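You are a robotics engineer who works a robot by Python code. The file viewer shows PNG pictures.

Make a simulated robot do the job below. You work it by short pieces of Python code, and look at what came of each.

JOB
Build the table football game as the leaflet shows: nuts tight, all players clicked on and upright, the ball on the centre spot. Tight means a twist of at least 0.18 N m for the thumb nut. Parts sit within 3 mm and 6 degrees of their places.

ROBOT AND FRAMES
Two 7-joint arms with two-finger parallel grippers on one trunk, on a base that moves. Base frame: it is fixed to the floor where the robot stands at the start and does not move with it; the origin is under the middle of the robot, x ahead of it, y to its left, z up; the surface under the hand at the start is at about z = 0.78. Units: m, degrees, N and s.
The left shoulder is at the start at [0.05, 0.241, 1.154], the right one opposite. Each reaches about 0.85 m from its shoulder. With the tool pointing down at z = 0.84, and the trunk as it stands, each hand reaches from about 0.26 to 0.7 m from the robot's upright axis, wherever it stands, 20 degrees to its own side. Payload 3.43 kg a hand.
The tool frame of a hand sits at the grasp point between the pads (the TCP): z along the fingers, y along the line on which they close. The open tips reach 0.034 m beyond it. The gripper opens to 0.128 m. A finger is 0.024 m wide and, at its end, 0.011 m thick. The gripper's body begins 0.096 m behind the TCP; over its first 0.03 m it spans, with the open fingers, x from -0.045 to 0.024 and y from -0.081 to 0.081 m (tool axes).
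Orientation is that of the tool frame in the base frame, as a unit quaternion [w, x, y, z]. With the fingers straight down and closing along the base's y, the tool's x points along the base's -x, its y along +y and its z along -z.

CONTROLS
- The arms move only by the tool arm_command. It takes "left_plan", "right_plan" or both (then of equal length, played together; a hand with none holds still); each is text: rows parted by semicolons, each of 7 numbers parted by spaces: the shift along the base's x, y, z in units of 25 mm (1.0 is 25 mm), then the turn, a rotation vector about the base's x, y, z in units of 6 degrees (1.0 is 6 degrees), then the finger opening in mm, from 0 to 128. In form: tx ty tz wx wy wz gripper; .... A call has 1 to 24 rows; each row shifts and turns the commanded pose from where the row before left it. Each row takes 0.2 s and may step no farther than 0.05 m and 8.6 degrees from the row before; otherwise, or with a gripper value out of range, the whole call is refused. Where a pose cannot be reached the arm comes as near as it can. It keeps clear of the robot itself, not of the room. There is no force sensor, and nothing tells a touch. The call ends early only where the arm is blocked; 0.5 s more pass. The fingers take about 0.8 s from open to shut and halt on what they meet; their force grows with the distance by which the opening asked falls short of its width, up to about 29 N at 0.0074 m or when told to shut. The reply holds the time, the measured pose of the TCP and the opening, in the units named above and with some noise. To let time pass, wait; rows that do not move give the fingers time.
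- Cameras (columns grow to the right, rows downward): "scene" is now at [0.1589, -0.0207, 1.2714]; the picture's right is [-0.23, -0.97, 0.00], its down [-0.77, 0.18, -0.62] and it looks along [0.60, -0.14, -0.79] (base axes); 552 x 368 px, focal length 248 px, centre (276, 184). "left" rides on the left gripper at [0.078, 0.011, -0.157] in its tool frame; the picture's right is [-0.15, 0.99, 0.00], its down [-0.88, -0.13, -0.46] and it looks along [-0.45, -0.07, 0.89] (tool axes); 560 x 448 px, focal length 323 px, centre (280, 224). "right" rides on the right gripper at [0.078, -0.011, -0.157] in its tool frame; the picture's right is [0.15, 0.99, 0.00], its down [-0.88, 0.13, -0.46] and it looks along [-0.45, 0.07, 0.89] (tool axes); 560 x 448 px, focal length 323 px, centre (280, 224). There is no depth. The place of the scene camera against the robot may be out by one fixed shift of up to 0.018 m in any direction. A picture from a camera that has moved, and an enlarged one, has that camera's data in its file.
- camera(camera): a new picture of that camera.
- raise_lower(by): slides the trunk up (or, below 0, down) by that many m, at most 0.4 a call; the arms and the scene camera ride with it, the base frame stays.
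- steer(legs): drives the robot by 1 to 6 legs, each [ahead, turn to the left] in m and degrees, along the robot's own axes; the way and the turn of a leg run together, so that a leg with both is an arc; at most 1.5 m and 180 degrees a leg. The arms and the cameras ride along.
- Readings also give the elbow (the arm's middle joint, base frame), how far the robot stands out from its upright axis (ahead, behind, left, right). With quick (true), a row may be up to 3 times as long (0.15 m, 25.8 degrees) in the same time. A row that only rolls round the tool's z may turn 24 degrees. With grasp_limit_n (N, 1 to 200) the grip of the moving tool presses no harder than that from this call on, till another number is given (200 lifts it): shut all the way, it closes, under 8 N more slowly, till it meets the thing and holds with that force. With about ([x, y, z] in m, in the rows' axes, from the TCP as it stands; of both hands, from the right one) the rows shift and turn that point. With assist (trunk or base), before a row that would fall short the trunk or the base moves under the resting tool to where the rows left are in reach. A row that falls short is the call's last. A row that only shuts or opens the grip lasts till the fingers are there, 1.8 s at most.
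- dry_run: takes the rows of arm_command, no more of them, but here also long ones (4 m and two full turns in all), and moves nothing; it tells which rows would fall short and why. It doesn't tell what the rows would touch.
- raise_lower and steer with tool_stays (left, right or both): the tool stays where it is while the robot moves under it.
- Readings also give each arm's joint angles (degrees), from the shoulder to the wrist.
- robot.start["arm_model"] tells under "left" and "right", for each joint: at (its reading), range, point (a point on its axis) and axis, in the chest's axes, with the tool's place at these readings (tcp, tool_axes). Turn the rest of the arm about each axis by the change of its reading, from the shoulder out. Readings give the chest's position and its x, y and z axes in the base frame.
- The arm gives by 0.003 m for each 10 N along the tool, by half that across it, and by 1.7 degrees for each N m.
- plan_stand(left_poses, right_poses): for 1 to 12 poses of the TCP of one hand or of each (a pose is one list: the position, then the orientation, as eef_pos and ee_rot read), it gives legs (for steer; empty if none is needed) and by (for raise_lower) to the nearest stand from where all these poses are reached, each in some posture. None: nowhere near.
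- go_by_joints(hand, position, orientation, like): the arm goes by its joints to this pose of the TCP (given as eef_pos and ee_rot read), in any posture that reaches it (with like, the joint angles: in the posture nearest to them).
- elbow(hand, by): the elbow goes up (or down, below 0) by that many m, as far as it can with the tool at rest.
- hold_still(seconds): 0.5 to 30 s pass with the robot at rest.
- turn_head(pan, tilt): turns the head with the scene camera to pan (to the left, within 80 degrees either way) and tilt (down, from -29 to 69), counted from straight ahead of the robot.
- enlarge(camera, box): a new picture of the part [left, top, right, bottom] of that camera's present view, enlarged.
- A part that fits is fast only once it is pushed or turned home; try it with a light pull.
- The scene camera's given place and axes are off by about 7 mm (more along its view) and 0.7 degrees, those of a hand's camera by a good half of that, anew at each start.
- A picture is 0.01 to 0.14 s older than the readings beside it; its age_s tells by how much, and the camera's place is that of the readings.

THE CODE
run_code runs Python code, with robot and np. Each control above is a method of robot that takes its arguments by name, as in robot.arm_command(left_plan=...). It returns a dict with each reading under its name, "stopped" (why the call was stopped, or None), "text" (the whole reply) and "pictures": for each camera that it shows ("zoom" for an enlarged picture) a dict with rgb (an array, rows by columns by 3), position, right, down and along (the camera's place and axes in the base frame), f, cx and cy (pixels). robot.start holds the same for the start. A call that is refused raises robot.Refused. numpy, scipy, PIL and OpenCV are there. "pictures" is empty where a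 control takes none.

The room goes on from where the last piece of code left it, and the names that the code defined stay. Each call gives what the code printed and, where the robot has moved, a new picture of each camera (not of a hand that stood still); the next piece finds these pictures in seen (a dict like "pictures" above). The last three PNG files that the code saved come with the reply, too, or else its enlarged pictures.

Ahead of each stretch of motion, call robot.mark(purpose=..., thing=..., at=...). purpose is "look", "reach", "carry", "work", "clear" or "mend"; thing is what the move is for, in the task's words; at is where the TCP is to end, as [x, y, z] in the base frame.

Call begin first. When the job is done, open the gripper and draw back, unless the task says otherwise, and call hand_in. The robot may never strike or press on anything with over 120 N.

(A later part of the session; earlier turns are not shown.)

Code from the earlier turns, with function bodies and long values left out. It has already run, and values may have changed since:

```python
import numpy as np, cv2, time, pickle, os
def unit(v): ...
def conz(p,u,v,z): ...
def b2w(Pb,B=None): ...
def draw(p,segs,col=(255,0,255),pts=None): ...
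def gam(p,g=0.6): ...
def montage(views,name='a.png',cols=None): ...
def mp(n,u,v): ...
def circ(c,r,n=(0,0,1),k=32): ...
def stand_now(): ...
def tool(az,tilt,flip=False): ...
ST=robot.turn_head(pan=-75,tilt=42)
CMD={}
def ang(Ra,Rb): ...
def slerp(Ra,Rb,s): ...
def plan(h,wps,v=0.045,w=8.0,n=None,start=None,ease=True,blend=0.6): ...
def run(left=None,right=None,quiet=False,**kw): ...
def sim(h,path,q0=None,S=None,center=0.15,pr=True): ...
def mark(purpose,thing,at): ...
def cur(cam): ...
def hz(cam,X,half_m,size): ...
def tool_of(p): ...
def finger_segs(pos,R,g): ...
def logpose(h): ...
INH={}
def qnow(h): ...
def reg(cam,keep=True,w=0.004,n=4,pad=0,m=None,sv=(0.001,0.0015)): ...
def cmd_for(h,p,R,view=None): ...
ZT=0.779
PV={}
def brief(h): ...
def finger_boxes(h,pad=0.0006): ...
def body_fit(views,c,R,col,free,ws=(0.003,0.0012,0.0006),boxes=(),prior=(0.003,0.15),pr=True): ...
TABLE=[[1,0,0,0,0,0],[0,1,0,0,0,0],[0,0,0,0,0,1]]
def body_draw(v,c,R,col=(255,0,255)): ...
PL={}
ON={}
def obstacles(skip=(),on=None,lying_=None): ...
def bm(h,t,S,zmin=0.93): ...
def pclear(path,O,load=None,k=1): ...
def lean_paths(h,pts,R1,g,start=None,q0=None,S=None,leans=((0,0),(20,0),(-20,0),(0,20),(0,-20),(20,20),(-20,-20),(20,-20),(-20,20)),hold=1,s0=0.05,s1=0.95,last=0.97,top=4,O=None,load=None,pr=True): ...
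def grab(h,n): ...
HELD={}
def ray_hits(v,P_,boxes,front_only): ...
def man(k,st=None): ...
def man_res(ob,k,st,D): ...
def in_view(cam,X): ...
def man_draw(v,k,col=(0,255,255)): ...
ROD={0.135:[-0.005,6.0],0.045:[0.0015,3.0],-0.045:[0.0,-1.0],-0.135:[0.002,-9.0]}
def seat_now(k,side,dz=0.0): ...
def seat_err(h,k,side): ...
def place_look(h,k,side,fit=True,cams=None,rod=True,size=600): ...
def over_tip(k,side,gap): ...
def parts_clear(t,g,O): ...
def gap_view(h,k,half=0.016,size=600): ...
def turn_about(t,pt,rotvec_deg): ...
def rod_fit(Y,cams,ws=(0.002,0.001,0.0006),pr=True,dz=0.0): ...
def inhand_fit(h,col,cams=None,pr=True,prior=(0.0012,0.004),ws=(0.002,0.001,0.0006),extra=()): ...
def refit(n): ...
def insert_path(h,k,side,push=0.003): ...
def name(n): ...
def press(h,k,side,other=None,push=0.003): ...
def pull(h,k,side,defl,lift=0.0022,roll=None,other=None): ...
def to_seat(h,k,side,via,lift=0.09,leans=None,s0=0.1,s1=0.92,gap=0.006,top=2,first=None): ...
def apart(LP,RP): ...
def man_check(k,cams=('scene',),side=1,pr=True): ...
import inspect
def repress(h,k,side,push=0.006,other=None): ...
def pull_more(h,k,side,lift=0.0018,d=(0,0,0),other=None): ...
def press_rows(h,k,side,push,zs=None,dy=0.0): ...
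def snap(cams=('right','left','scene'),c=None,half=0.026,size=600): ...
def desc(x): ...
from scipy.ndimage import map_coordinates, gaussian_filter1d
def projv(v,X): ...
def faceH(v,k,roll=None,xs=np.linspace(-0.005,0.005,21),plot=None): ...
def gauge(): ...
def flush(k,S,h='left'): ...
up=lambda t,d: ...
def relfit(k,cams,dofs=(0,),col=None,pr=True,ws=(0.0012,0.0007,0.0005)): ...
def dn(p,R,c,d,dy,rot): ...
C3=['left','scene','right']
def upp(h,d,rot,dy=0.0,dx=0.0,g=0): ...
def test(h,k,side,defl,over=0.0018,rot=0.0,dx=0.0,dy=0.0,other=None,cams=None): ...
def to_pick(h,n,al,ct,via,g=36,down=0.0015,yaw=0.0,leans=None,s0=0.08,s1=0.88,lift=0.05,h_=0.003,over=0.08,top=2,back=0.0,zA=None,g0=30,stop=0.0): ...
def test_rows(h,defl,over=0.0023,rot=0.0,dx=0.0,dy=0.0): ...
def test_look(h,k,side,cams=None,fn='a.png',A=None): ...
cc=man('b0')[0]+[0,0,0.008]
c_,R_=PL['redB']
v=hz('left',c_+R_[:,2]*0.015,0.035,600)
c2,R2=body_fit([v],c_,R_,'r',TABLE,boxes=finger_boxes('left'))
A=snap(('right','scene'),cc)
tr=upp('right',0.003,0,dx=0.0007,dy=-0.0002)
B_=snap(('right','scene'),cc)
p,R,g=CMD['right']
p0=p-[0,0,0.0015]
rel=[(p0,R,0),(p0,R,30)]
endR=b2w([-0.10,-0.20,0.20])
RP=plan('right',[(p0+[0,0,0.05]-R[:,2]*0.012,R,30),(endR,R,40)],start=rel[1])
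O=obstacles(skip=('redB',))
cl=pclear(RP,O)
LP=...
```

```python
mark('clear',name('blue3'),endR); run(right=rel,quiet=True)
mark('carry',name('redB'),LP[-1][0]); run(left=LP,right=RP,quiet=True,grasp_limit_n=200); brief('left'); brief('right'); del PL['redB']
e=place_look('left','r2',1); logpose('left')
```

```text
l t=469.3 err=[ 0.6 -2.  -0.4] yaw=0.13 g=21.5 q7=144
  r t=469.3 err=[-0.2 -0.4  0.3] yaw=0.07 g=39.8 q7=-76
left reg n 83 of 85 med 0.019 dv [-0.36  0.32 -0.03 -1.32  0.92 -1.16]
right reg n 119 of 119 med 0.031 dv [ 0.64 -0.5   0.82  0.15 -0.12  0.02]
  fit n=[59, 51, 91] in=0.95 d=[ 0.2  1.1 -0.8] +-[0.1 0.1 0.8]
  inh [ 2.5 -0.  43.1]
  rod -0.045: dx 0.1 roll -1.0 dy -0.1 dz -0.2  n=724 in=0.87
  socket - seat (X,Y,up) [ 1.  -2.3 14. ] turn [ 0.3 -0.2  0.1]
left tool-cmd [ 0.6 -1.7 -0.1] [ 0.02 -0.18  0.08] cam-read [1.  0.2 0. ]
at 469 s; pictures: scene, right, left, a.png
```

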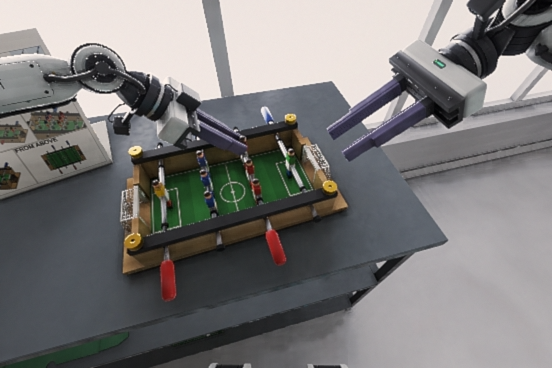

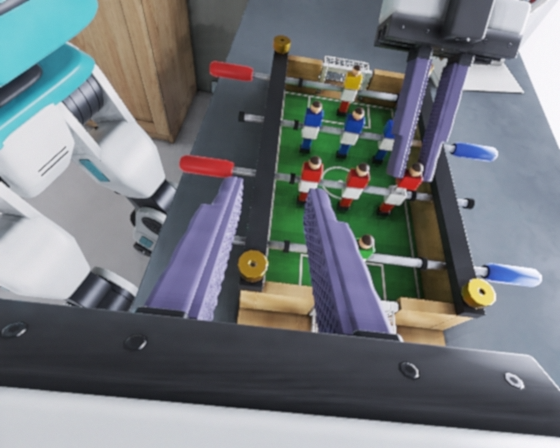

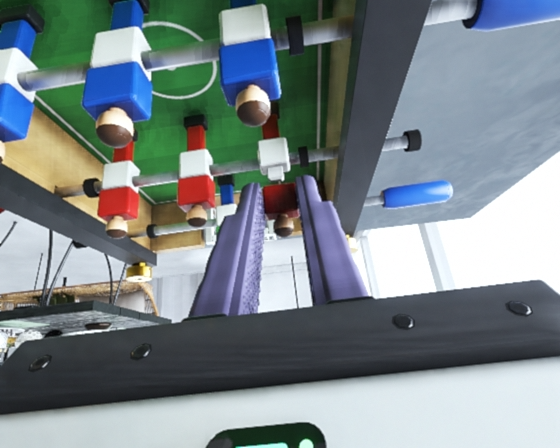

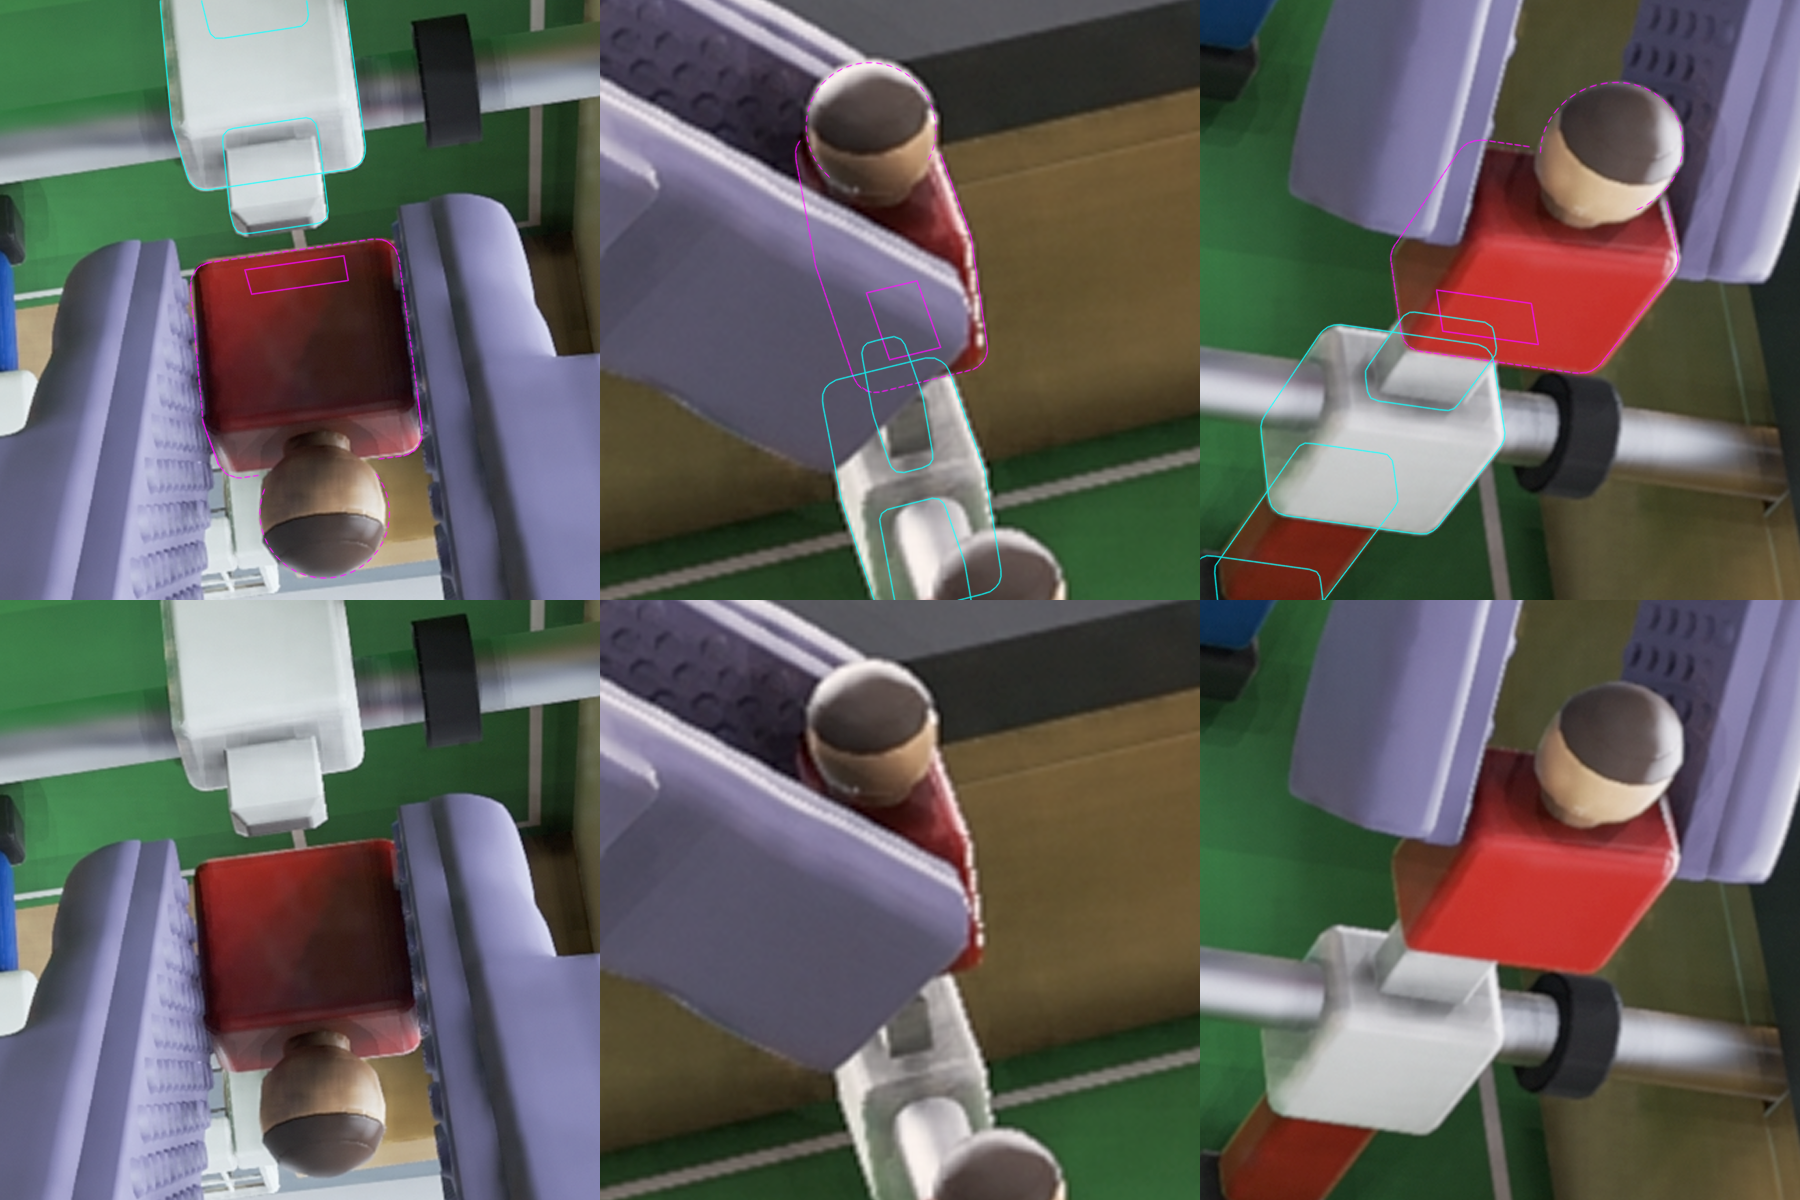

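```python
e=press('left','r2',1,push=0.0045); print('gauge',gauge())
```

```text
step [-0.6  1.9 -1.2] 0.8
  l t=471.0 err=[ 0.  -1.9  4.1] yaw=0.27 g=21.5 q7=143
left reg n 85 of 85 med 0.02 dv [-0.28  0.44 -0.03  0.64  0.14 -1.06]
right reg n 116 of 117 med 0.033 dv [ 0.58 -0.51  0.83  0.04 -0.47  0.13]
  fit n=[56, 44, 84] in=0.96 d=[ 0.  -0.2 -0. ] +-[0.1 0.1 0.4]
  inh [ 2.6 -0.  42.9]
  rod -0.045: dx 0.1 roll -1.5 dy 0.2 dz -0.3  n=606 in=0.83
  socket - seat (X,Y,up) [-0.4 -0.1  0.4] turn [1.1 0.4 0.2]
left tool-cmd [ 0.4 -1.3  4.3] [-0.32  0.28  0.24] cam-read [1.6 0.1 0.8]
gauge 0.6
at 471 s; pictures: scene, left, a.png
```

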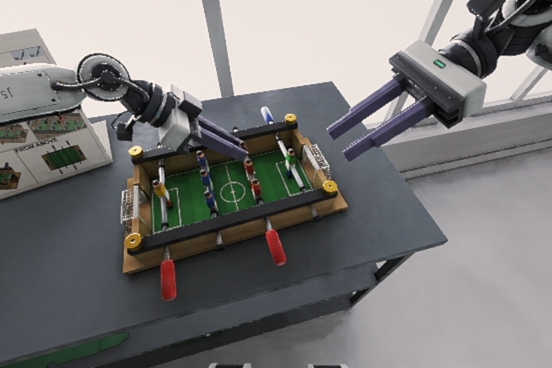

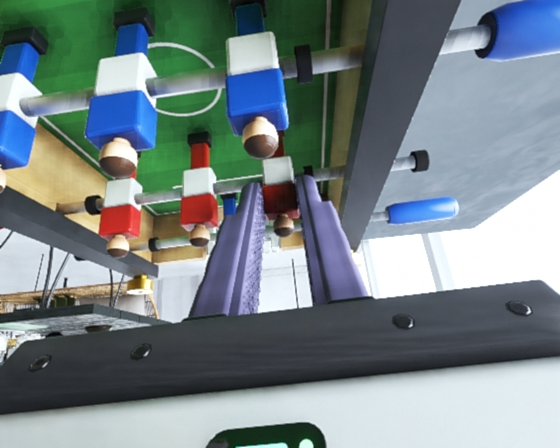

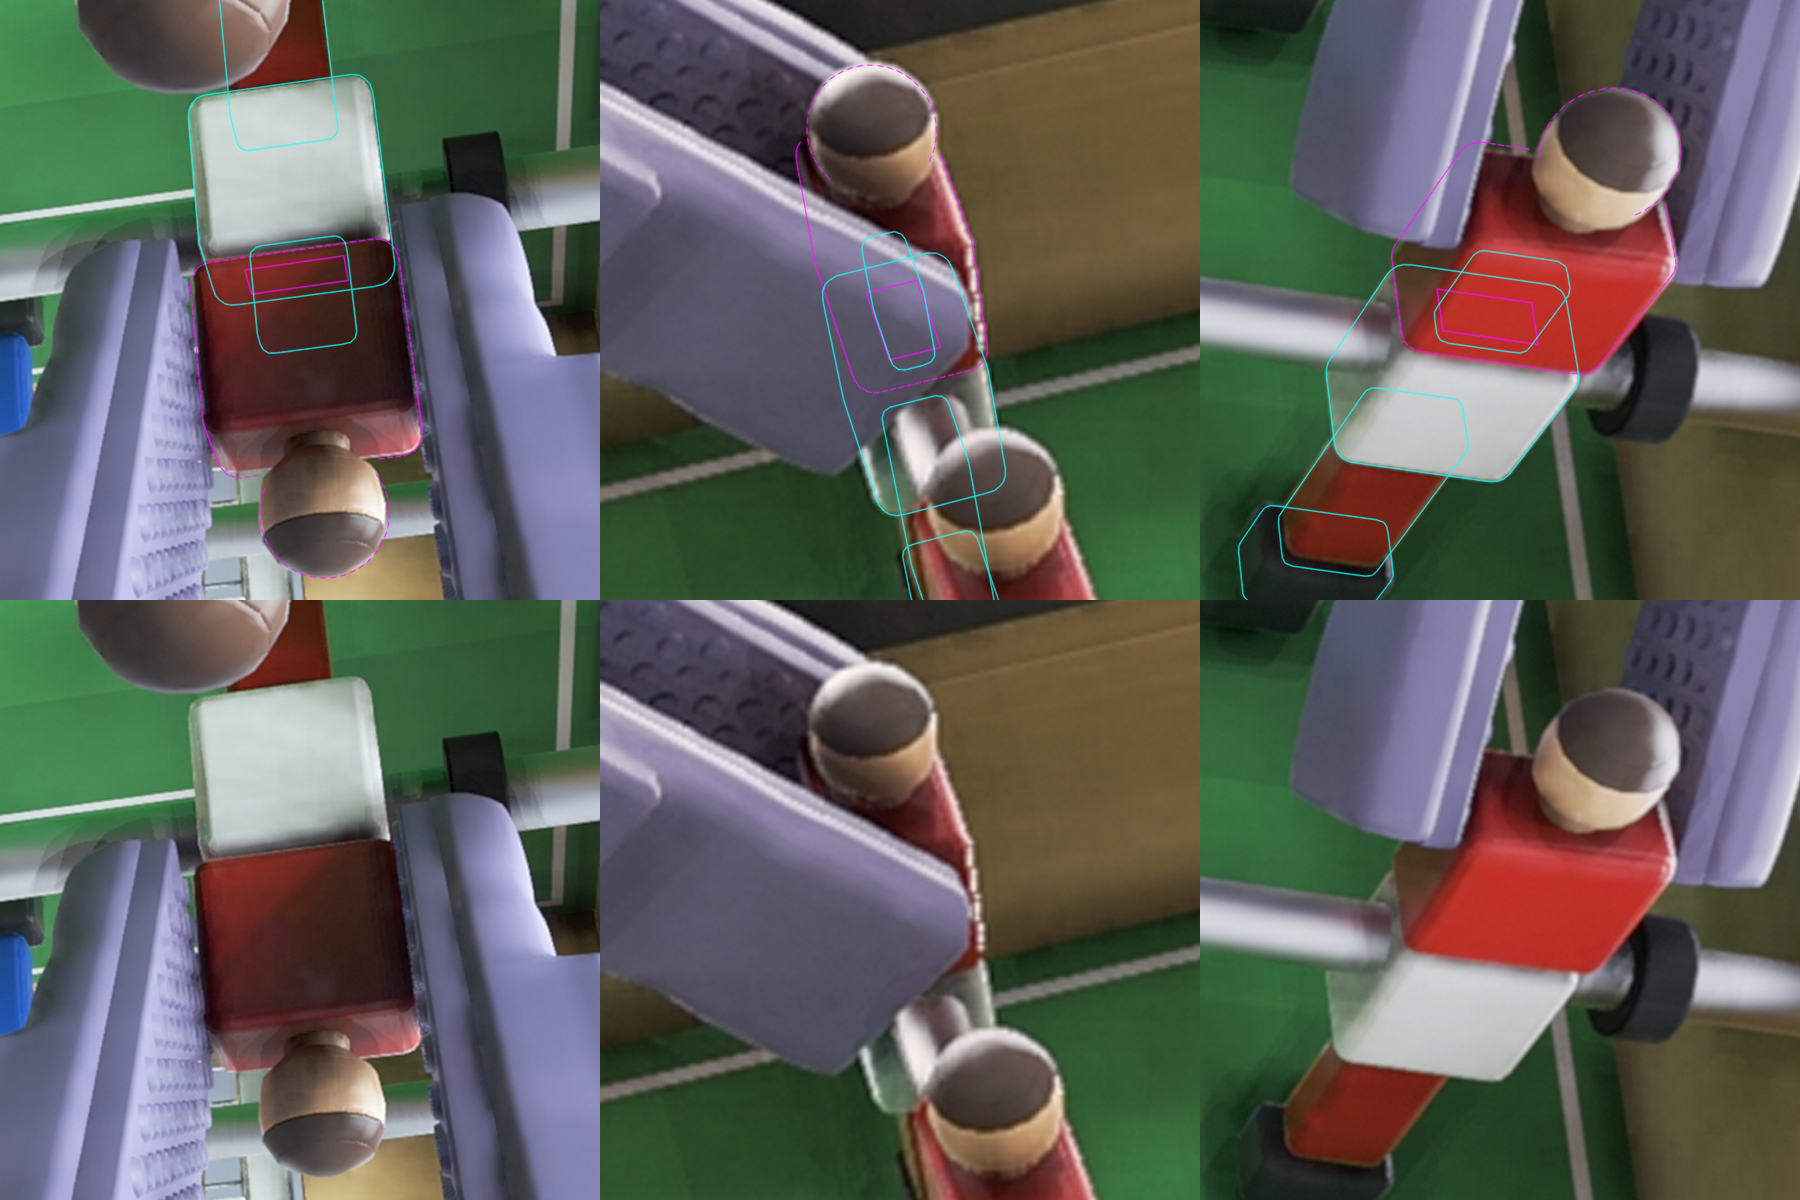

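```python
cc=man('r2')[0]+[0,0,0.008]; A=snap(C3,cc)
tl=upp('left',0.0038,0.3,dx=0.0002); mark('work',name('redB'),tl[0]); run(left=[tl],quiet=True)
run(left=[tl,up(tl,0.0014),up(tl,0.0028)],quiet=True,grasp_limit_n=2); brief('left')
test_look('left','r2',1,cams=C3,A=A)
```

```text
l t=472.5 err=[-0.5 -0.7 -2.6] yaw=-0.22 g=21.9 q7=144
left reg n 88 of 88 med 0.025 dv [-0.82  0.46  0.09 -1.93 -1.23 -0.01]
right reg n 119 of 121 med 0.032 dv [ 0.62 -0.51  0.81  0.31 -0.04 -0.02]
left tool-cmd [-0.  -0.6 -1.3] [ 0.09 -0.31 -0.21] cam-read [ 2.2 -0.4  1.6]
gauge -0.3
  rod -0.045: dx -0.1 roll -1.0 dy 0.6 dz 0.3  n=615 in=0.85
  socket - seat (X,Y,up) [-0.4  0.4  0.6] turn [ 1.3 -0.1 -0.3]
at 473 s; pictures: scene, a.png
```

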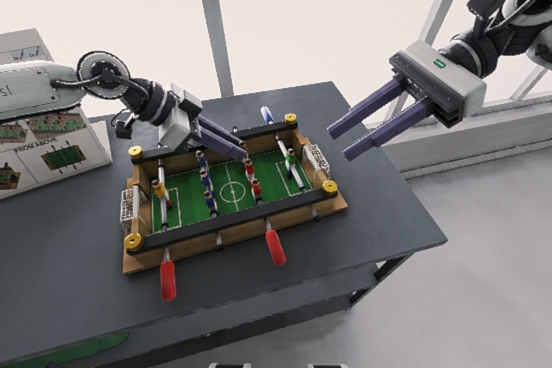

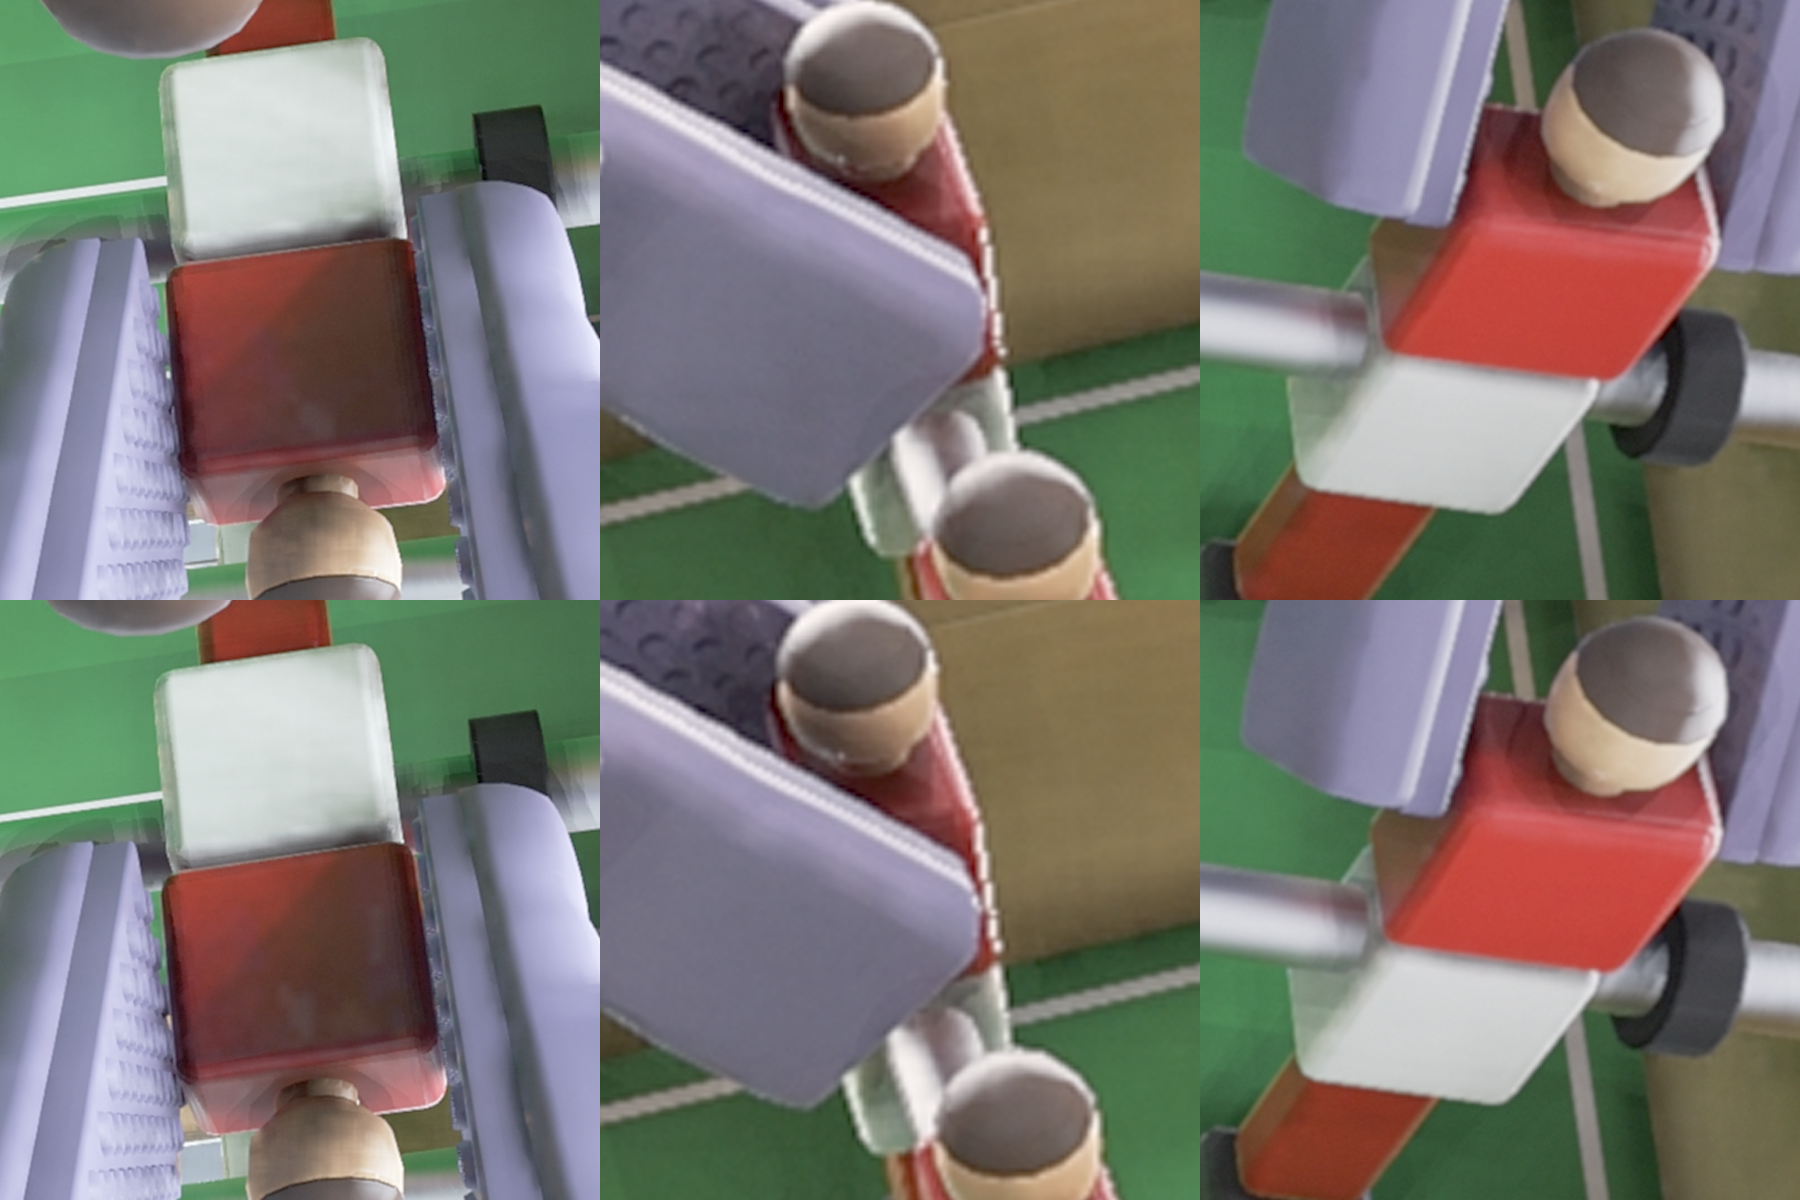

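```python
ON['r2']='redB'; ROD[-0.045]=[-0.0001,-1.0,0,0]
v=PV['ball_L']; print(type(v), (list(v.keys()) if isinstance(v,dict) else len(v)))
v=v if isinstance(v,dict) else v[0]
print(np.round(v['position'],3),v['t'],v['rgb'].shape, projv(v,np.array([0.798,0.307,0.79])))
montage([gam(v,0.8)],'a.png',1)
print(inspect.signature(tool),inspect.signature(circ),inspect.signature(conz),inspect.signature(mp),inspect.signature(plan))
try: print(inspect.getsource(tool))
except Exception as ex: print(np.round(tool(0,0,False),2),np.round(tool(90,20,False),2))
```

```text
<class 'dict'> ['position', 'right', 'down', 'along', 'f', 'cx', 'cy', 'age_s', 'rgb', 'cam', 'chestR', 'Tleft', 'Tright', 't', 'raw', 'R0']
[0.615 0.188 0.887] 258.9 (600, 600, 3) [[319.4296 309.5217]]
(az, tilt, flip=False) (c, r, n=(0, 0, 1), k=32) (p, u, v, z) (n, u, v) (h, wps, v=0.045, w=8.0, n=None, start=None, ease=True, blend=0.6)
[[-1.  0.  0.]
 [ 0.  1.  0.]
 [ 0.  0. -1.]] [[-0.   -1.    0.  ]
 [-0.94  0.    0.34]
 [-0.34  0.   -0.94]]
at 473 s; pictures: a.png
```

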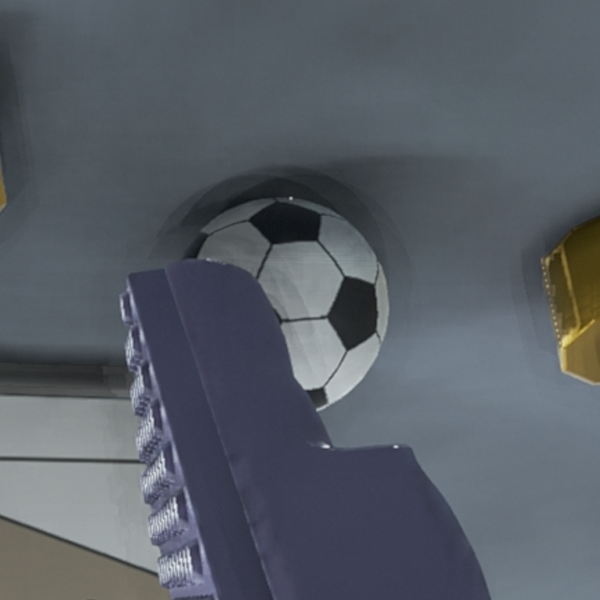

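```python
def rayv(v,u,w): return unit(v['along']+v['right']*(u-v['cx'])/v['f']+v['down']*(w-v['cy'])/v['f'])
def ball_from(v,pts,z0):
    D_=np.array([rayv(v,*p) for p in pts]); n=np.linalg.lstsq(D_,np.ones(len(D_)),rcond=None)[0]; a=unit(n); s=np.sqrt(1-1/(n@n))
    d=(v['position'][2]-z0)/(s-a[2]); return v['position']+a*d,s*d
BALL,rB=ball_from(v,[(290,197),(340,214),(378,255),(389,300),(370,365),(325,407),(225,213),(195,248)],ZT); print(np.round(BALL,4),rB)
S=stand_now(); O=obstacles(skip=('redB',)); q0=qnow('left'); print(np.round(q0))
for az in (-98.64,81.36):
    for tilt in (0,10,-10):
        R=tool(az,tilt); t=(b2w([0,0,0.011])-R[:,2]*0.026,R); m,q=bm('left',t,S)[:2]; print('spot',az,tilt,m,np.round(q),parts_clear(t,0.034,{k:o for k,o in O.items() if k!='base'}))
for az in (-90,-60,-30,0,30,60,90,120,150,180,-150,-120):
    R=tool(az,0); t=(BALL-R[:,2]*0.026,R); m,q=bm('left',t,S)[:2]; print('ball',az,m,np.round(q),parts_clear(t,0.045,O))
```

```text
[0.7986 0.303  0.7897] 0.010691231324018502
[ 83.  47. -96.  93. -72.  43. 144.]
spot -98.64 0 7 [  57.   21.  -59.   90. -122.  106.  164.] {'finger': (26, 'b1'), 'body': (44, 'r1h'), 'cam': (93, 'b1h')}
spot -98.64 10 12 [  47.   24.  -47.   97. -125.  102.  159.] {'finger': (15, 'b1'), 'body': (37, 'b0h'), 'cam': (71, 'ykh')}
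spot -98.64 -10 6 [ 110.    4. -139.   82.  -58.   60.  166.] {'finger': (15, 'r1'), 'body': (36, 'r1h'), 'cam': (101, 'b1h')}
spot 81.36 0 39 [  89.   26. -104.   90.  -91.   76.   -7.] {'finger': (26, 'b1'), 'body': (44, 'b1h'), 'cam': (93, 'r1h')}
spot 81.36 10 34 [  93.   16. -111.   82.  -85.   80.   -7.] {'finger': (15, 'r1'), 'body': (37, 'r0h'), 'cam': (71, 'gkh')}
spot 81.36 -10 46 [  86.   34. -100.   97.  -93.   68.   -9.] {'finger': (15, 'b1'), 'body': (36, 'b1h'), 'cam': (101, 'r1h')}
ball -90 9 [  62.   58.   -4.   11. -152.   86.   61.] {'finger': (5, 'leaflet'), 'body': (34, 'leaflet'), 'cam': (94, 'leaflet')}
ball -60 9 [  62.   58.   -4.   11. -152.   86.   91.] {'finger': (3, 'leaflet'), 'body': (31, 'leaflet'), 'cam': (124, 'leaflet')}
ball -30 9 [  62.   58.   -4.   11. -152.   86.  121.] {'finger': (11, 'leaflet'), 'body': (48, 'leaflet'), 'cam': (150, 'leaflet')}
ball 0 9 [  62.   58.   -4.   11. -152.   86.  151.] {'finger': (26, 'leaflet'), 'body': (53, 'leaflet'), 'cam': (168, 'leaflet')}
ball 30 -3 [  69.   63.  -74.   11.  -89.   80. -176.] {'finger': (11, 'leaflet'), 'body': (45, 'leaflet'), 'cam': (147, 'leaflet')}
ball 60 9 [  62.   58.   -4.   11. -152.   86. -149.] {'finger': (3, 'leaflet'), 'body': (31, 'leaflet'), 'cam': (118, 'leaflet')}
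ball 90 9 [  62.   58.   -4.   11. -152.   86. -119.] {'finger': (5, 'leaflet'), 'body': (34, 'leaflet'), 'cam': (89, 'leaflet')}
ball 120 9 [  62.   58.   -4.   11. -152.   86.  -89.] {'finger': (3, 'leaflet'), 'body': (31, 'leaflet'), 'cam': (45, 'leaflet')}
ball 150 9 [  62.   58.   -4.   11. -152.   86.  -59.] {'finger': (11, 'leaflet'), 'body': (49, 'leaflet'), 'cam': (21, 'leaflet')}
ball 180 9 [  62.   58.   -4.   11. -152.   86.  -29.] {'finger': (26, 'leaflet'), 'body': (72, 'leaflet'), 'cam': (22, 'leaflet')}
ball -150 9 [  62.   58.   -4.   11. -152.   86.    1.] {'finger': (11, 'leaflet'), 'body': (45, 'leaflet'), 'cam': (21, 'leaflet')}
ball -120 9 [  62.   58.   -4.   11. -152.   86.   31.] {'finger': (3, 'leaflet'), 'body': (31, 'leaflet'), 'cam': (63, 'leaflet')}
at 473 s; pictures: none, as the robot has not moved
```

```python
rB=0.011; BALL=np.array([0.7986,0.303,ZT+rB])
def ball_grasp(B,az,tilt,clear=0.003,xb=0.002):
    R=tool(az,tilt); s=np.sign(-R[2,0]) if tilt else 0; lo=abs(R[2,0])*(0.012-xb); d=min(0.008,(rB-clear-lo)/abs(R[2,2]))
    off=np.array([s*xb,0,0.034-d]); return (B-R@off,R),off
p,R,g=CMD['left']; p0=p-[0,0,0.0015]; O=obstacles(); Rs=tool(-115,5)
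for az,tilt in ((0,15),(0,22),(-15,20),(10,20)):
    t,off=ball_grasp(BALL,az,tilt); print(az,tilt,np.round(off*1000,1),bm('left',t,S)[0],parts_clear(t,0.045,O))
    pts=[p0+[0,0,0.06]-R[:,2]*0.012,(p0+t[0])/2+[-0.05,0,0.11],t[0]+[0,0,0.10]-t[1][:,2]*0.02,t[0]-t[1][:,2]*0.04]
    res=lean_paths('left',pts,t[1],45,start=[p0,R,30],top=2,O=O,s0=0.05,s1=0.9,leans=((0,0),(0,-20),(20,0),(0,20)))
```

```text
0 15 [ 2.   0.  28.4] 17 {'finger': (24, 'leaflet'), 'body': (87, 'leaflet'), 'cam': (196, 'leaflet')}
  l lean(0, 20) n=20 roll=-93 m=-3 ez=1.13 jump=9 [95, 93, -109, 62, -82, 63, 175] (38, 'finger', 'b2h', 2)
  l lean(0, 0) n=20 roll=-93 m=-4 ez=1.13 jump=8 [94, 93, -108, 62, -82, 63, 175] (39, 'finger', 'b2h', 2)
0 22 [ 2.   0.  29.4] 27 {'finger': (24, 'leaflet'), 'body': (102, 'leaflet'), 'cam': (206, 'leaflet')}
  l lean(0, 0) n=20 roll=-90 m=-7 ez=1.13 jump=9 [97, 100, -110, 72, -87, 55, 179] (38, 'finger', 'r1h', 1)
  l lean(0, 20) n=20 roll=-90 m=-7 ez=1.13 jump=9 [98, 100, -111, 72, -87, 55, 179] (38, 'finger', 'b2h', 2)
-15 20 [ 2.   0.  29.1] 32 {'finger': (16, 'leaflet'), 'body': (92, 'leaflet'), 'cam': (195, 'leaflet')}
  l lean(0, 20) n=20 roll=-76 m=8 ez=1.13 jump=9 [95, 96, -110, 62, -75, 58, 154] (38, 'finger', 'b2h', 2)
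  l lean(0, 0) n=20 roll=-76 m=6 ez=1.13 jump=9 [94, 96, -109, 62, -74, 58, 154] (39, 'finger', 'b2h', 2)
10 20 [ 2.   0.  29.1] 18 {'finger': (19, 'leaflet'), 'body': (94, 'leaflet'), 'cam': (197, 'leaflet')}
  l lean(0, 0) n=38 roll=259 m=3 ez=1.13 jump=11 [86, 98, -101, 73, -90, 56, -167] (15, 'finger', 'r2h', 1)
  l lean(20, 0) n=40 roll=259 m=3 ez=1.13 jump=11 [94, 98, -108, 73, -91, 57, -167] (14, 'finger', 'r2h', 1)
at 473 s; pictures: none, as the robot has not moved
```

```python
cand={}
for az,tilt,saz,st in ((-22,20,-118,5),(180,-20,81.36,0),(190,-20,81.36,0),(172,-20,81.36,0)):
    t,off=ball_grasp(BALL,az,tilt); print(az,tilt,np.round(off*1000,1),bm('left',t,S)[0],parts_clear(t,0.042,O))
    pts=[p0+[0,0,0.06]-R[:,2]*0.012,(p0+t[0])/2+[-0.06,0,0.11],t[0]+[0,0,0.08]-t[1][:,2]*0.03,t[0]-t[1][:,2]*0.04]
    res=lean_paths('left',pts,t[1],42,start=[p0,R,30],top=2,O=O,s0=0.05,s1=0.9,leans=((0,0),(0,-20),(20,0),(0,20),(-20,0)))
    Rs=tool(saz,st); ts=b2w([0,0,rB+0.01])-Rs@off
    pts=[t[0]+[-0.015,0,0.05],(t[0]+ts)/2+[-0.03,0,0.17],ts+[0,0,0.10],ts]
    r2_=lean_paths('left',pts,Rs,0,start=[t[0],t[1],0],q0=res[0][3][-1],top=2,O=O,s0=0.05,s1=0.85,leans=((0,0),(0,-20),(20,0),(0,20),(-20,0)))
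    cand[az]=(t,off,res[0][1])
```

```text
-22 20 [ 2.   0.  29.1] 33 {'finger': (14, 'leaflet'), 'body': (90, 'leaflet'), 'cam': (191, 'leaflet')}
  l lean(-20, 0) n=20 roll=-69 m=19 ez=1.13 jump=8 [80, 95, -98, 58, -67, 59, 142] (38, 'finger', 'r2h', 1)
  l lean(0, 20) n=20 roll=-69 m=11 ez=1.13 jump=8 [93, 95, -109, 58, -69, 60, 142] (38, 'finger', 'b2h', 3)
  l lean(-20, 0) n=20 roll=95 m=13 ez=1.11 jump=10 [81, 30, -91, 92, -95, 81, 151] (15, 'finger', 'base', 19)
  l lean(0, 20) n=20 roll=95 m=9 ez=1.10 jump=9 [79, 30, -88, 92, -97, 83, 151] (15, 'finger', 'base', 19)
180 -20 [-2.   0.  29.1] 54 {'finger': (24, 'leaflet'), 'body': (112, 'leaflet'), 'cam': (93, 'leaflet')}
  l lean(0, 0) n=20 roll=89 m=27 ez=1.13 jump=11 [91, 98, -106, 70, -84, 56, -2] (34, 'finger', 'ykh', 4)
  l lean(0, -20) n=20 roll=89 m=22 ez=1.13 jump=12 [91, 98, -106, 70, -84, 56, -2] (33, 'finger', 'ykh', 4)
  l lean(-20, 0) n=20 roll=99 m=27 ez=1.13 jump=10 [87, 26, -99, 90, -93, 80, -7] (16, 'finger', 'base', 19)
  l lean(0, -20) n=20 roll=99 m=18 ez=1.11 jump=11 [82, 27, -91, 90, -97, 85, -8] (16, 'finger', 'base', 19)
190 -20 [-2.   0.  29.1] 54 {'finger': (19, 'leaflet'), 'body': (101, 'leaflet'), 'cam': (89, 'leaflet')}
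  l lean(0, 0) n=20 roll=79 m=27 ez=1.13 jump=10 [91, 98, -105, 73, -91, 57, 13] (35, 'finger', 'ykh', 4)
  l lean(20, 0) n=20 roll=79 m=24 ez=1.13 jump=12 [100, 98, -113, 73, -92, 58, 13] (33, 'finger', 'ykh', 4)
  l lean(-20, 0) n=20 roll=109 m=27 ez=1.14 jump=10 [87, 26, -99, 90, -93, 80, -7] (16, 'finger', 'base', 19)
  l lean(0, -20) n=20 roll=109 m=18 ez=1.11 jump=11 [82, 27, -92, 90, -97, 85, -7] (16, 'finger', 'base', 19)
172 -20 [-2.   0.  29.1] 55 {'finger': (20, 'leaflet'), 'body': (108, 'leaflet'), 'cam': (89, 'leaflet')}
  l lean(0, 0) n=20 roll=97 m=27 ez=1.13 jump=12 [91, 97, -106, 66, -79, 57, -15] (33, 'finger', 'ykh', 4)
  l lean(20, 0) n=20 roll=97 m=26 ez=1.13 jump=14 [100, 98, -113, 66, -81, 58, -15] (32, 'finger', 'ykh', 4)
  l lean(-20, 0) n=20 roll=91 m=27 ez=1.13 jump=10 [87, 26, -98, 90, -93, 80, -7] (16, 'finger', 'base', 19)
  l lean(0, 0) n=20 roll=91 m=18 ez=1.12 jump=10 [83, 26, -94, 90, -96, 84, -7] (16, 'finger', 'base', 19)
at 473 s; pictures: none, as the robot has not moved
```

```python
tB,offB,LP=cand[180]; LP=[(a,b,30 if i<2 else g_) for i,(a,b,g_) in enumerate(LP)]
cl=pclear(LP,O); print(cl[:3],min(cl[2:])); sim('left',LP,center=0)
mark('clear',name('redB'),LP[1][0]); run(left=[(p0,R,0),(p0,R,30)],quiet=True); HELD['left']=None
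mark('reach','ball',tB[0]); run(left=LP,quiet=True); brief('left'); logpose('left')
v=hz('left',BALL,0.03,700)
montage([gam(draw(v,circ(BALL,rB,unit(BALL-v['position']),48),(255,0,255)),0.8)],'a.png',1)
```

```text
[(8, 'finger', 'r2h', 0), (37, 'finger', 'r2h', 1), (38, 'finger', 'b1h', 2)] (34, 'finger', 'ykh', 4)
sim left n=20 end=[91, 98, -106, 70, -84, 56, -2] margin=27@0 err=0.0 jump=11 elbz=1.13
  l t=477.8 err=[ 1.  -3.   2.6] yaw=-0.27 g=41.9 q7=-3
left tool-cmd [ 0.2 -3.   1.3] [-0.17  0.16 -0.3 ] cam-read [-1.7 -0.1 -2.4]
Traceback (most recent call last):
  File "code279", line 7, in <module>
    montage([gam(draw(v,circ(BALL,rB,unit(BALL-v['position']),48),(255,0,255)),0.8)],'a.png',1)
                 ~~~~^^^^^^^^^^^^^^^^^^^^^^^^^^^^^^^^^^^^^^^^^^^^^^^^^^^^^^^^^
cv2.error: OpenCV(4.12.0) /io/opencv/modules/imgproc/src/drawing.cpp:2458: error: (-215:Assertion failed) p.checkVector(2, CV_32S) >= 0 in function 'polylines'
at 478 s; pictures: scene, left, 3180_zoom.png
```

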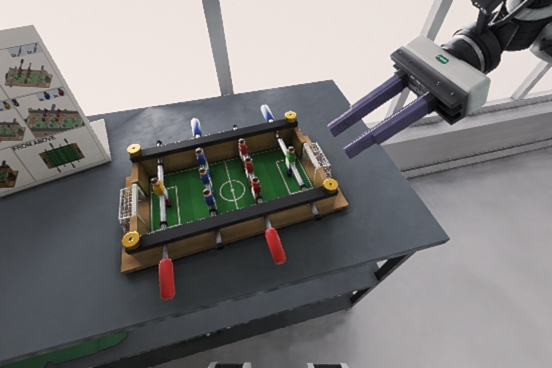

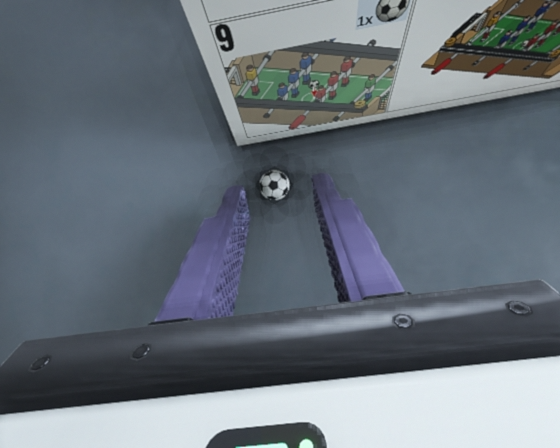

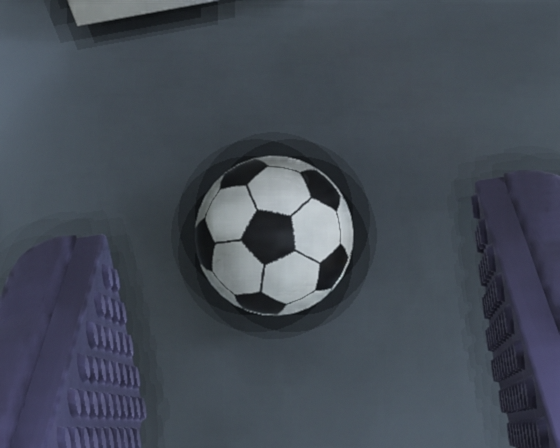

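```python
def ball_fit(v,B,r,z0=None,w=0.0025,boxes=(),pr=True):
    """edge fit of a sphere: direction and angular radius; then its centre on the plane z0+r (or at the given radius)"""
    im=v['rgb'].astype(float); a=unit(B-v['position']); dist=np.linalg.norm(B-v['position']); s=r/dist
    for ww in (w,w*0.45,w*0.25):
        e1=unit(np.cross(a,v['down'])); e2=np.cross(a,e1); D_=[]; 
        for th in np.linspace(0,2*np.pi,90,endpoint=False):
            rr=np.tan(np.arcsin(s))+np.linspace(-ww,ww,61)/dist; d=a+np.outer(rr,np.cos(th)*e1+np.sin(th)*e2); X=v['position']+d*dist
            if boxes and ray_hits(v,X[[30,45]],boxes,True).any(): continue
            uv=projv(v,X); pf=np.stack([map_coordinates(im[...,i],[uv[:,1],uv[:,0]],order=1) for i in range(3)],1)
            g=gaussian_filter1d(pf.min(1),1.5,order=1)*-1; i=g[2:-2].argmax()+2
            if g[i]>1.0: D_.append((unit(d[i]),g[i]))
        W=np.array([min(x[1],6) for x in D_]); D_=np.array([x[0] for x in D_]); wt=W.copy()
        for it in range(8):
            n=np.linalg.lstsq(D_*wt[:,None],wt,rcond=None)[0]; e=(np.arccos(np.clip(D_@unit(n),-1,1))-np.arccos(1/np.linalg.norm(n)))*dist; wt=W/(1+(e/0.00015)**2)
        a=unit(n); s=np.sqrt(1-1/(n@n))
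    d=(v['position'][2]-z0)/(s-a[2]) if z0 is not None else r/s
    if pr: print(f'  ball fit n={len(e)} in={np.mean(np.abs(e)<0.0003):.2f} r={s*d*1000:.2f} dist={d:.4f}')
    return v['position']+a*d,s*d,a
def ball_draw(v,B,r):
    P_=np.array(circ(B,r,unit(B-v['position']),48)); return draw(v,[P_],(255,0,255))
v=hz('left',BALL,0.03,700); B1,r1,a1=ball_fit(v,BALL,rB,ZT,w=0.005); print(np.round(B1,4))
out=[gam(ball_draw(v,B1,r1),0.8)]
reg('right',keep=False)
for Y in (0.135,0.045,-0.045,-0.135): rod_fit(Y,('scene','right'))
vv=hz('scene',b2w([0,0,0.04]),0.24,1000); out2=[gam(vv,0.8)]
montage(out,'a.png',1); montage(out2,'b.png',1)
```

```text
ball fit n=90 in=0.44 r=10.42 dist=0.2413
[0.7978 0.3047 0.7894]
right reg n 132 of 132 med 0.028 dv [ 0.57 -0.45  0.88  0.16 -0.14 -0.16]
  rod 0.135: dx 1.5 roll -0.2 dy -0.3 dz -0.2  n=239 in=0.83
  rod 0.045: dx -0.2 roll -1.0 dy 0.5 dz -0.3  n=556 in=0.87
  rod -0.045: dx 0.1 roll -1.2 dy 0.6 dz -0.2  n=444 in=0.82
  rod -0.135: dx -0.7 roll 0.9 dy -0.2 dz 0.1  n=113 in=0.82
at 478 s; pictures: a.png, b.png
```

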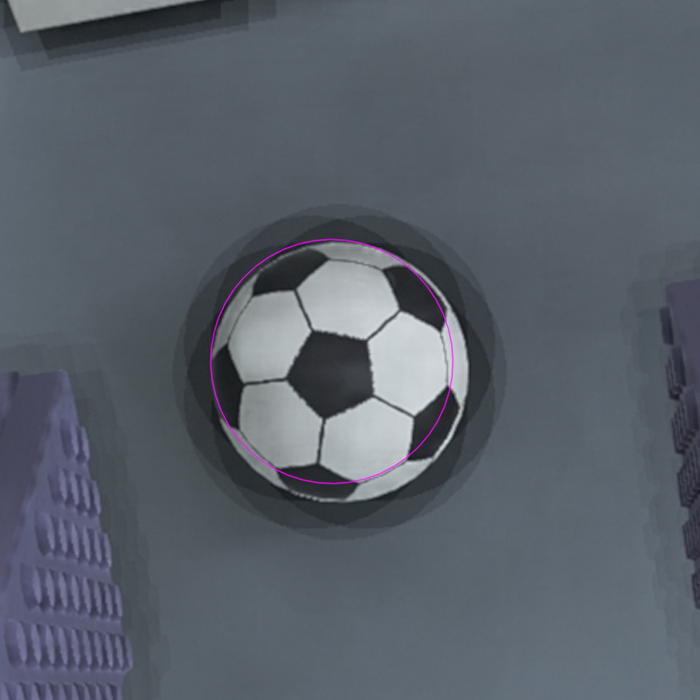

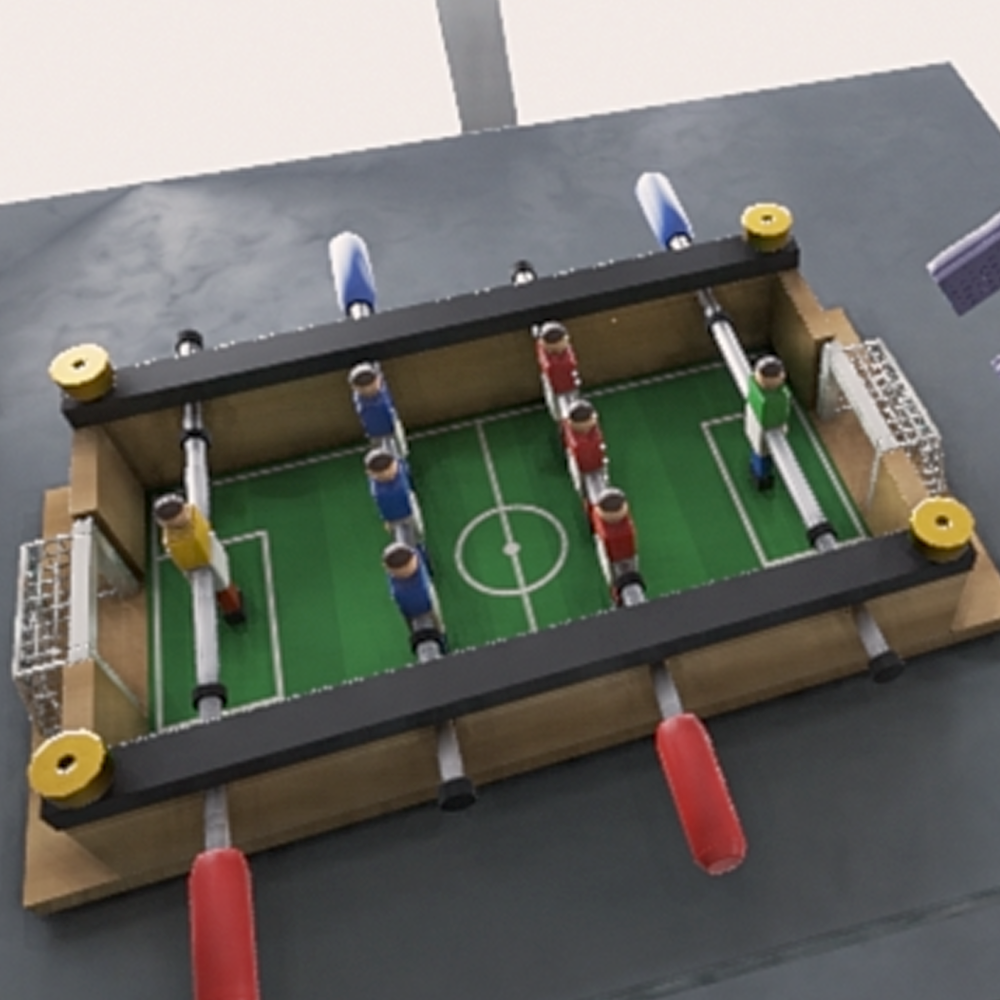

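```python
B1,r1=ball_from(v,[(211,370),(468,370),(340,241),(338,501),(432,280),(430,462),(247,461),(248,280)],ZT); print(np.round(B1,4),r1)
BALL=np.array([B1[0],B1[1],ZT+0.011]); rB=0.011
tB,offB=ball_grasp(BALL,180,-20); a=cmd_for('left',*tB); p,R,g=CMD['left']; print(np.round((a[0]-p)*1000,1),ang(a[1],R))
LP=[(p+(a[0]-p)*s,slerp(R,a[1],s),42 if s<0.6 else 36) for s in (0.45,0.8,0.95,1.0)]
mark('reach','ball',a[0]); run(left=LP,quiet=True); brief('left'); logpose('left')
v=hz('left',BALL,0.03,700); pos,Rt=tool_of(cur('left'))
print('ball in tool',np.round(Rt.T@(BALL-pos)*1000,1))
montage([gam(draw(ball_draw(v,BALL,rB),finger_segs(pos,Rt,ST['left_grip_width']),(0,255,255)),0.8)],'a.png',1)
```

```text
[0.7975 0.3052 0.79  ] 0.011006680350220514
[ 12.4   5.2 -38.9] 0.37740912946288085
  l t=479.7 err=[ 0.6 -2.4  1.3] yaw=-0.01 g=36.8 q7=-6
left tool-cmd [ 1.  -2.7  1. ] [ 0.07  0.11 -0.01] cam-read [ 0.7 -0.3 -0.6]
ball in tool [-2.6  0.4 28.5]
at 480 s; pictures: scene, left, a.png
```

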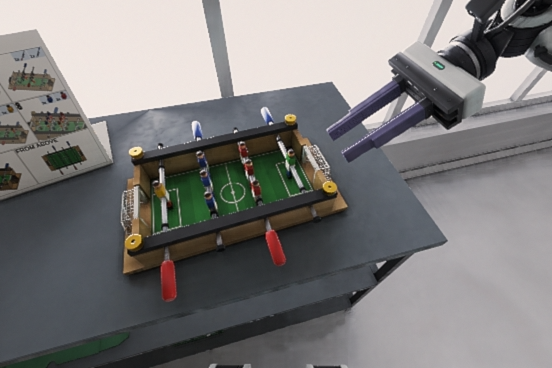

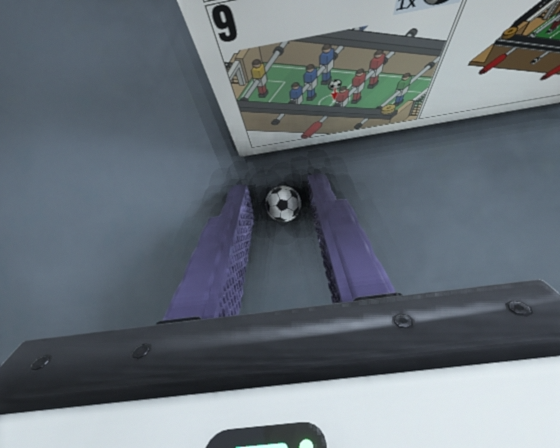

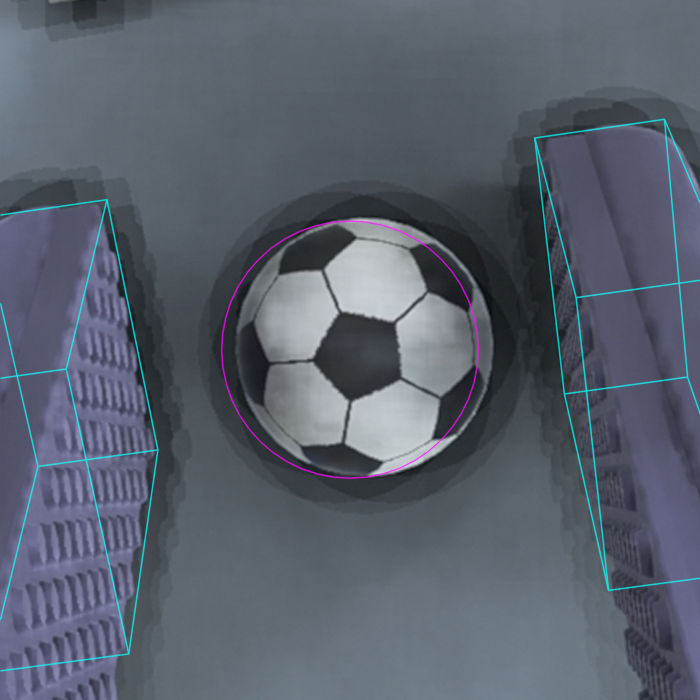

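```python
p,R,g=CMD['left']; run(left=[(p,R,0)],quiet=True,grasp_limit_n=7); brief('left')
v=hz('left',BALL,0.03,700); pos,Rt=tool_of(cur('left')); offB=Rt.T@(BALL-pos); offB[1]=0; print(np.round(offB*1000,1))
montage([gam(ball_draw(v,pos+Rt@offB,rB),0.8)],'a.png',1)
O=obstacles(); Rs=tool(81.36,0); ts=b2w([0,0,rB+0.008])-Rs@offB
pts=[p+[-0.015,0,0.05],(p+ts)/2+[-0.03,0,0.16],ts+[0,0,0.11],ts]
res=lean_paths('left',pts,Rs,0,top=3,O=O,s0=0.05,s1=0.8,leans=((0,0),(0,-20),(20,0),(0,20),(-20,0),(-10,0)))
LP=res[0][1]; cl=pclear(LP,O); print(len(LP),[c[:3] for c in cl]); sim('left',LP,center=0); print(apart(LP,[CMD['right']]))
```

```text
l t=481.2 err=[ 0.6 -2.4  1.3] yaw=-0.01 g=21.0 q7=-6
[-2.6  0.  28.5]
  l lean(-20, 0) n=20 roll=99 m=22 ez=1.11 jump=10 [81, 26, -91, 90, -98, 85, -8] (14, 'finger', 'base', 19)
  l lean(-10, 0) n=20 roll=99 m=19 ez=1.10 jump=9 [79, 26, -89, 90, -100, 86, -8] (14, 'finger', 'base', 19)
  l lean(0, 0) n=20 roll=99 m=15 ez=1.09 jump=10 [78, 26, -87, 90, -101, 88, -8] (14, 'finger', 'base', 19)
20 [(43, 'finger', 'leaflet'), (67, 'finger', 'leaflet'), (85, 'finger', 'leaflet'), (102, 'finger', 'leaflet'), (120, 'finger', 'leaflet'), (138, 'finger', 'leaflet'), (156, 'finger', 'leaflet'), (156, 'finger', 'goal1'), (134, 'finger', 'goal1'), (115, 'finger', 'goal1'), (95, 'finger', 'goal1'), (79, 'finger', 'ykh'), (56, 'finger', 'ykh'), (46, 'finger', 'ykh'), (47, 'finger', 'b1h'), (38, 'finger', 'b1h'), (32, 'finger', 'b1h'), (23, 'finger', 'r1'), (23, 'finger', 'r1'), (14, 'finger', 'base')]
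sim left n=20 end=[81, 26, -91, 90, -98, 85, -8] margin=21@16 err=0.1 jump=10 elbz=1.11
(68, 19)
at 481 s; pictures: scene, left, a.png
```

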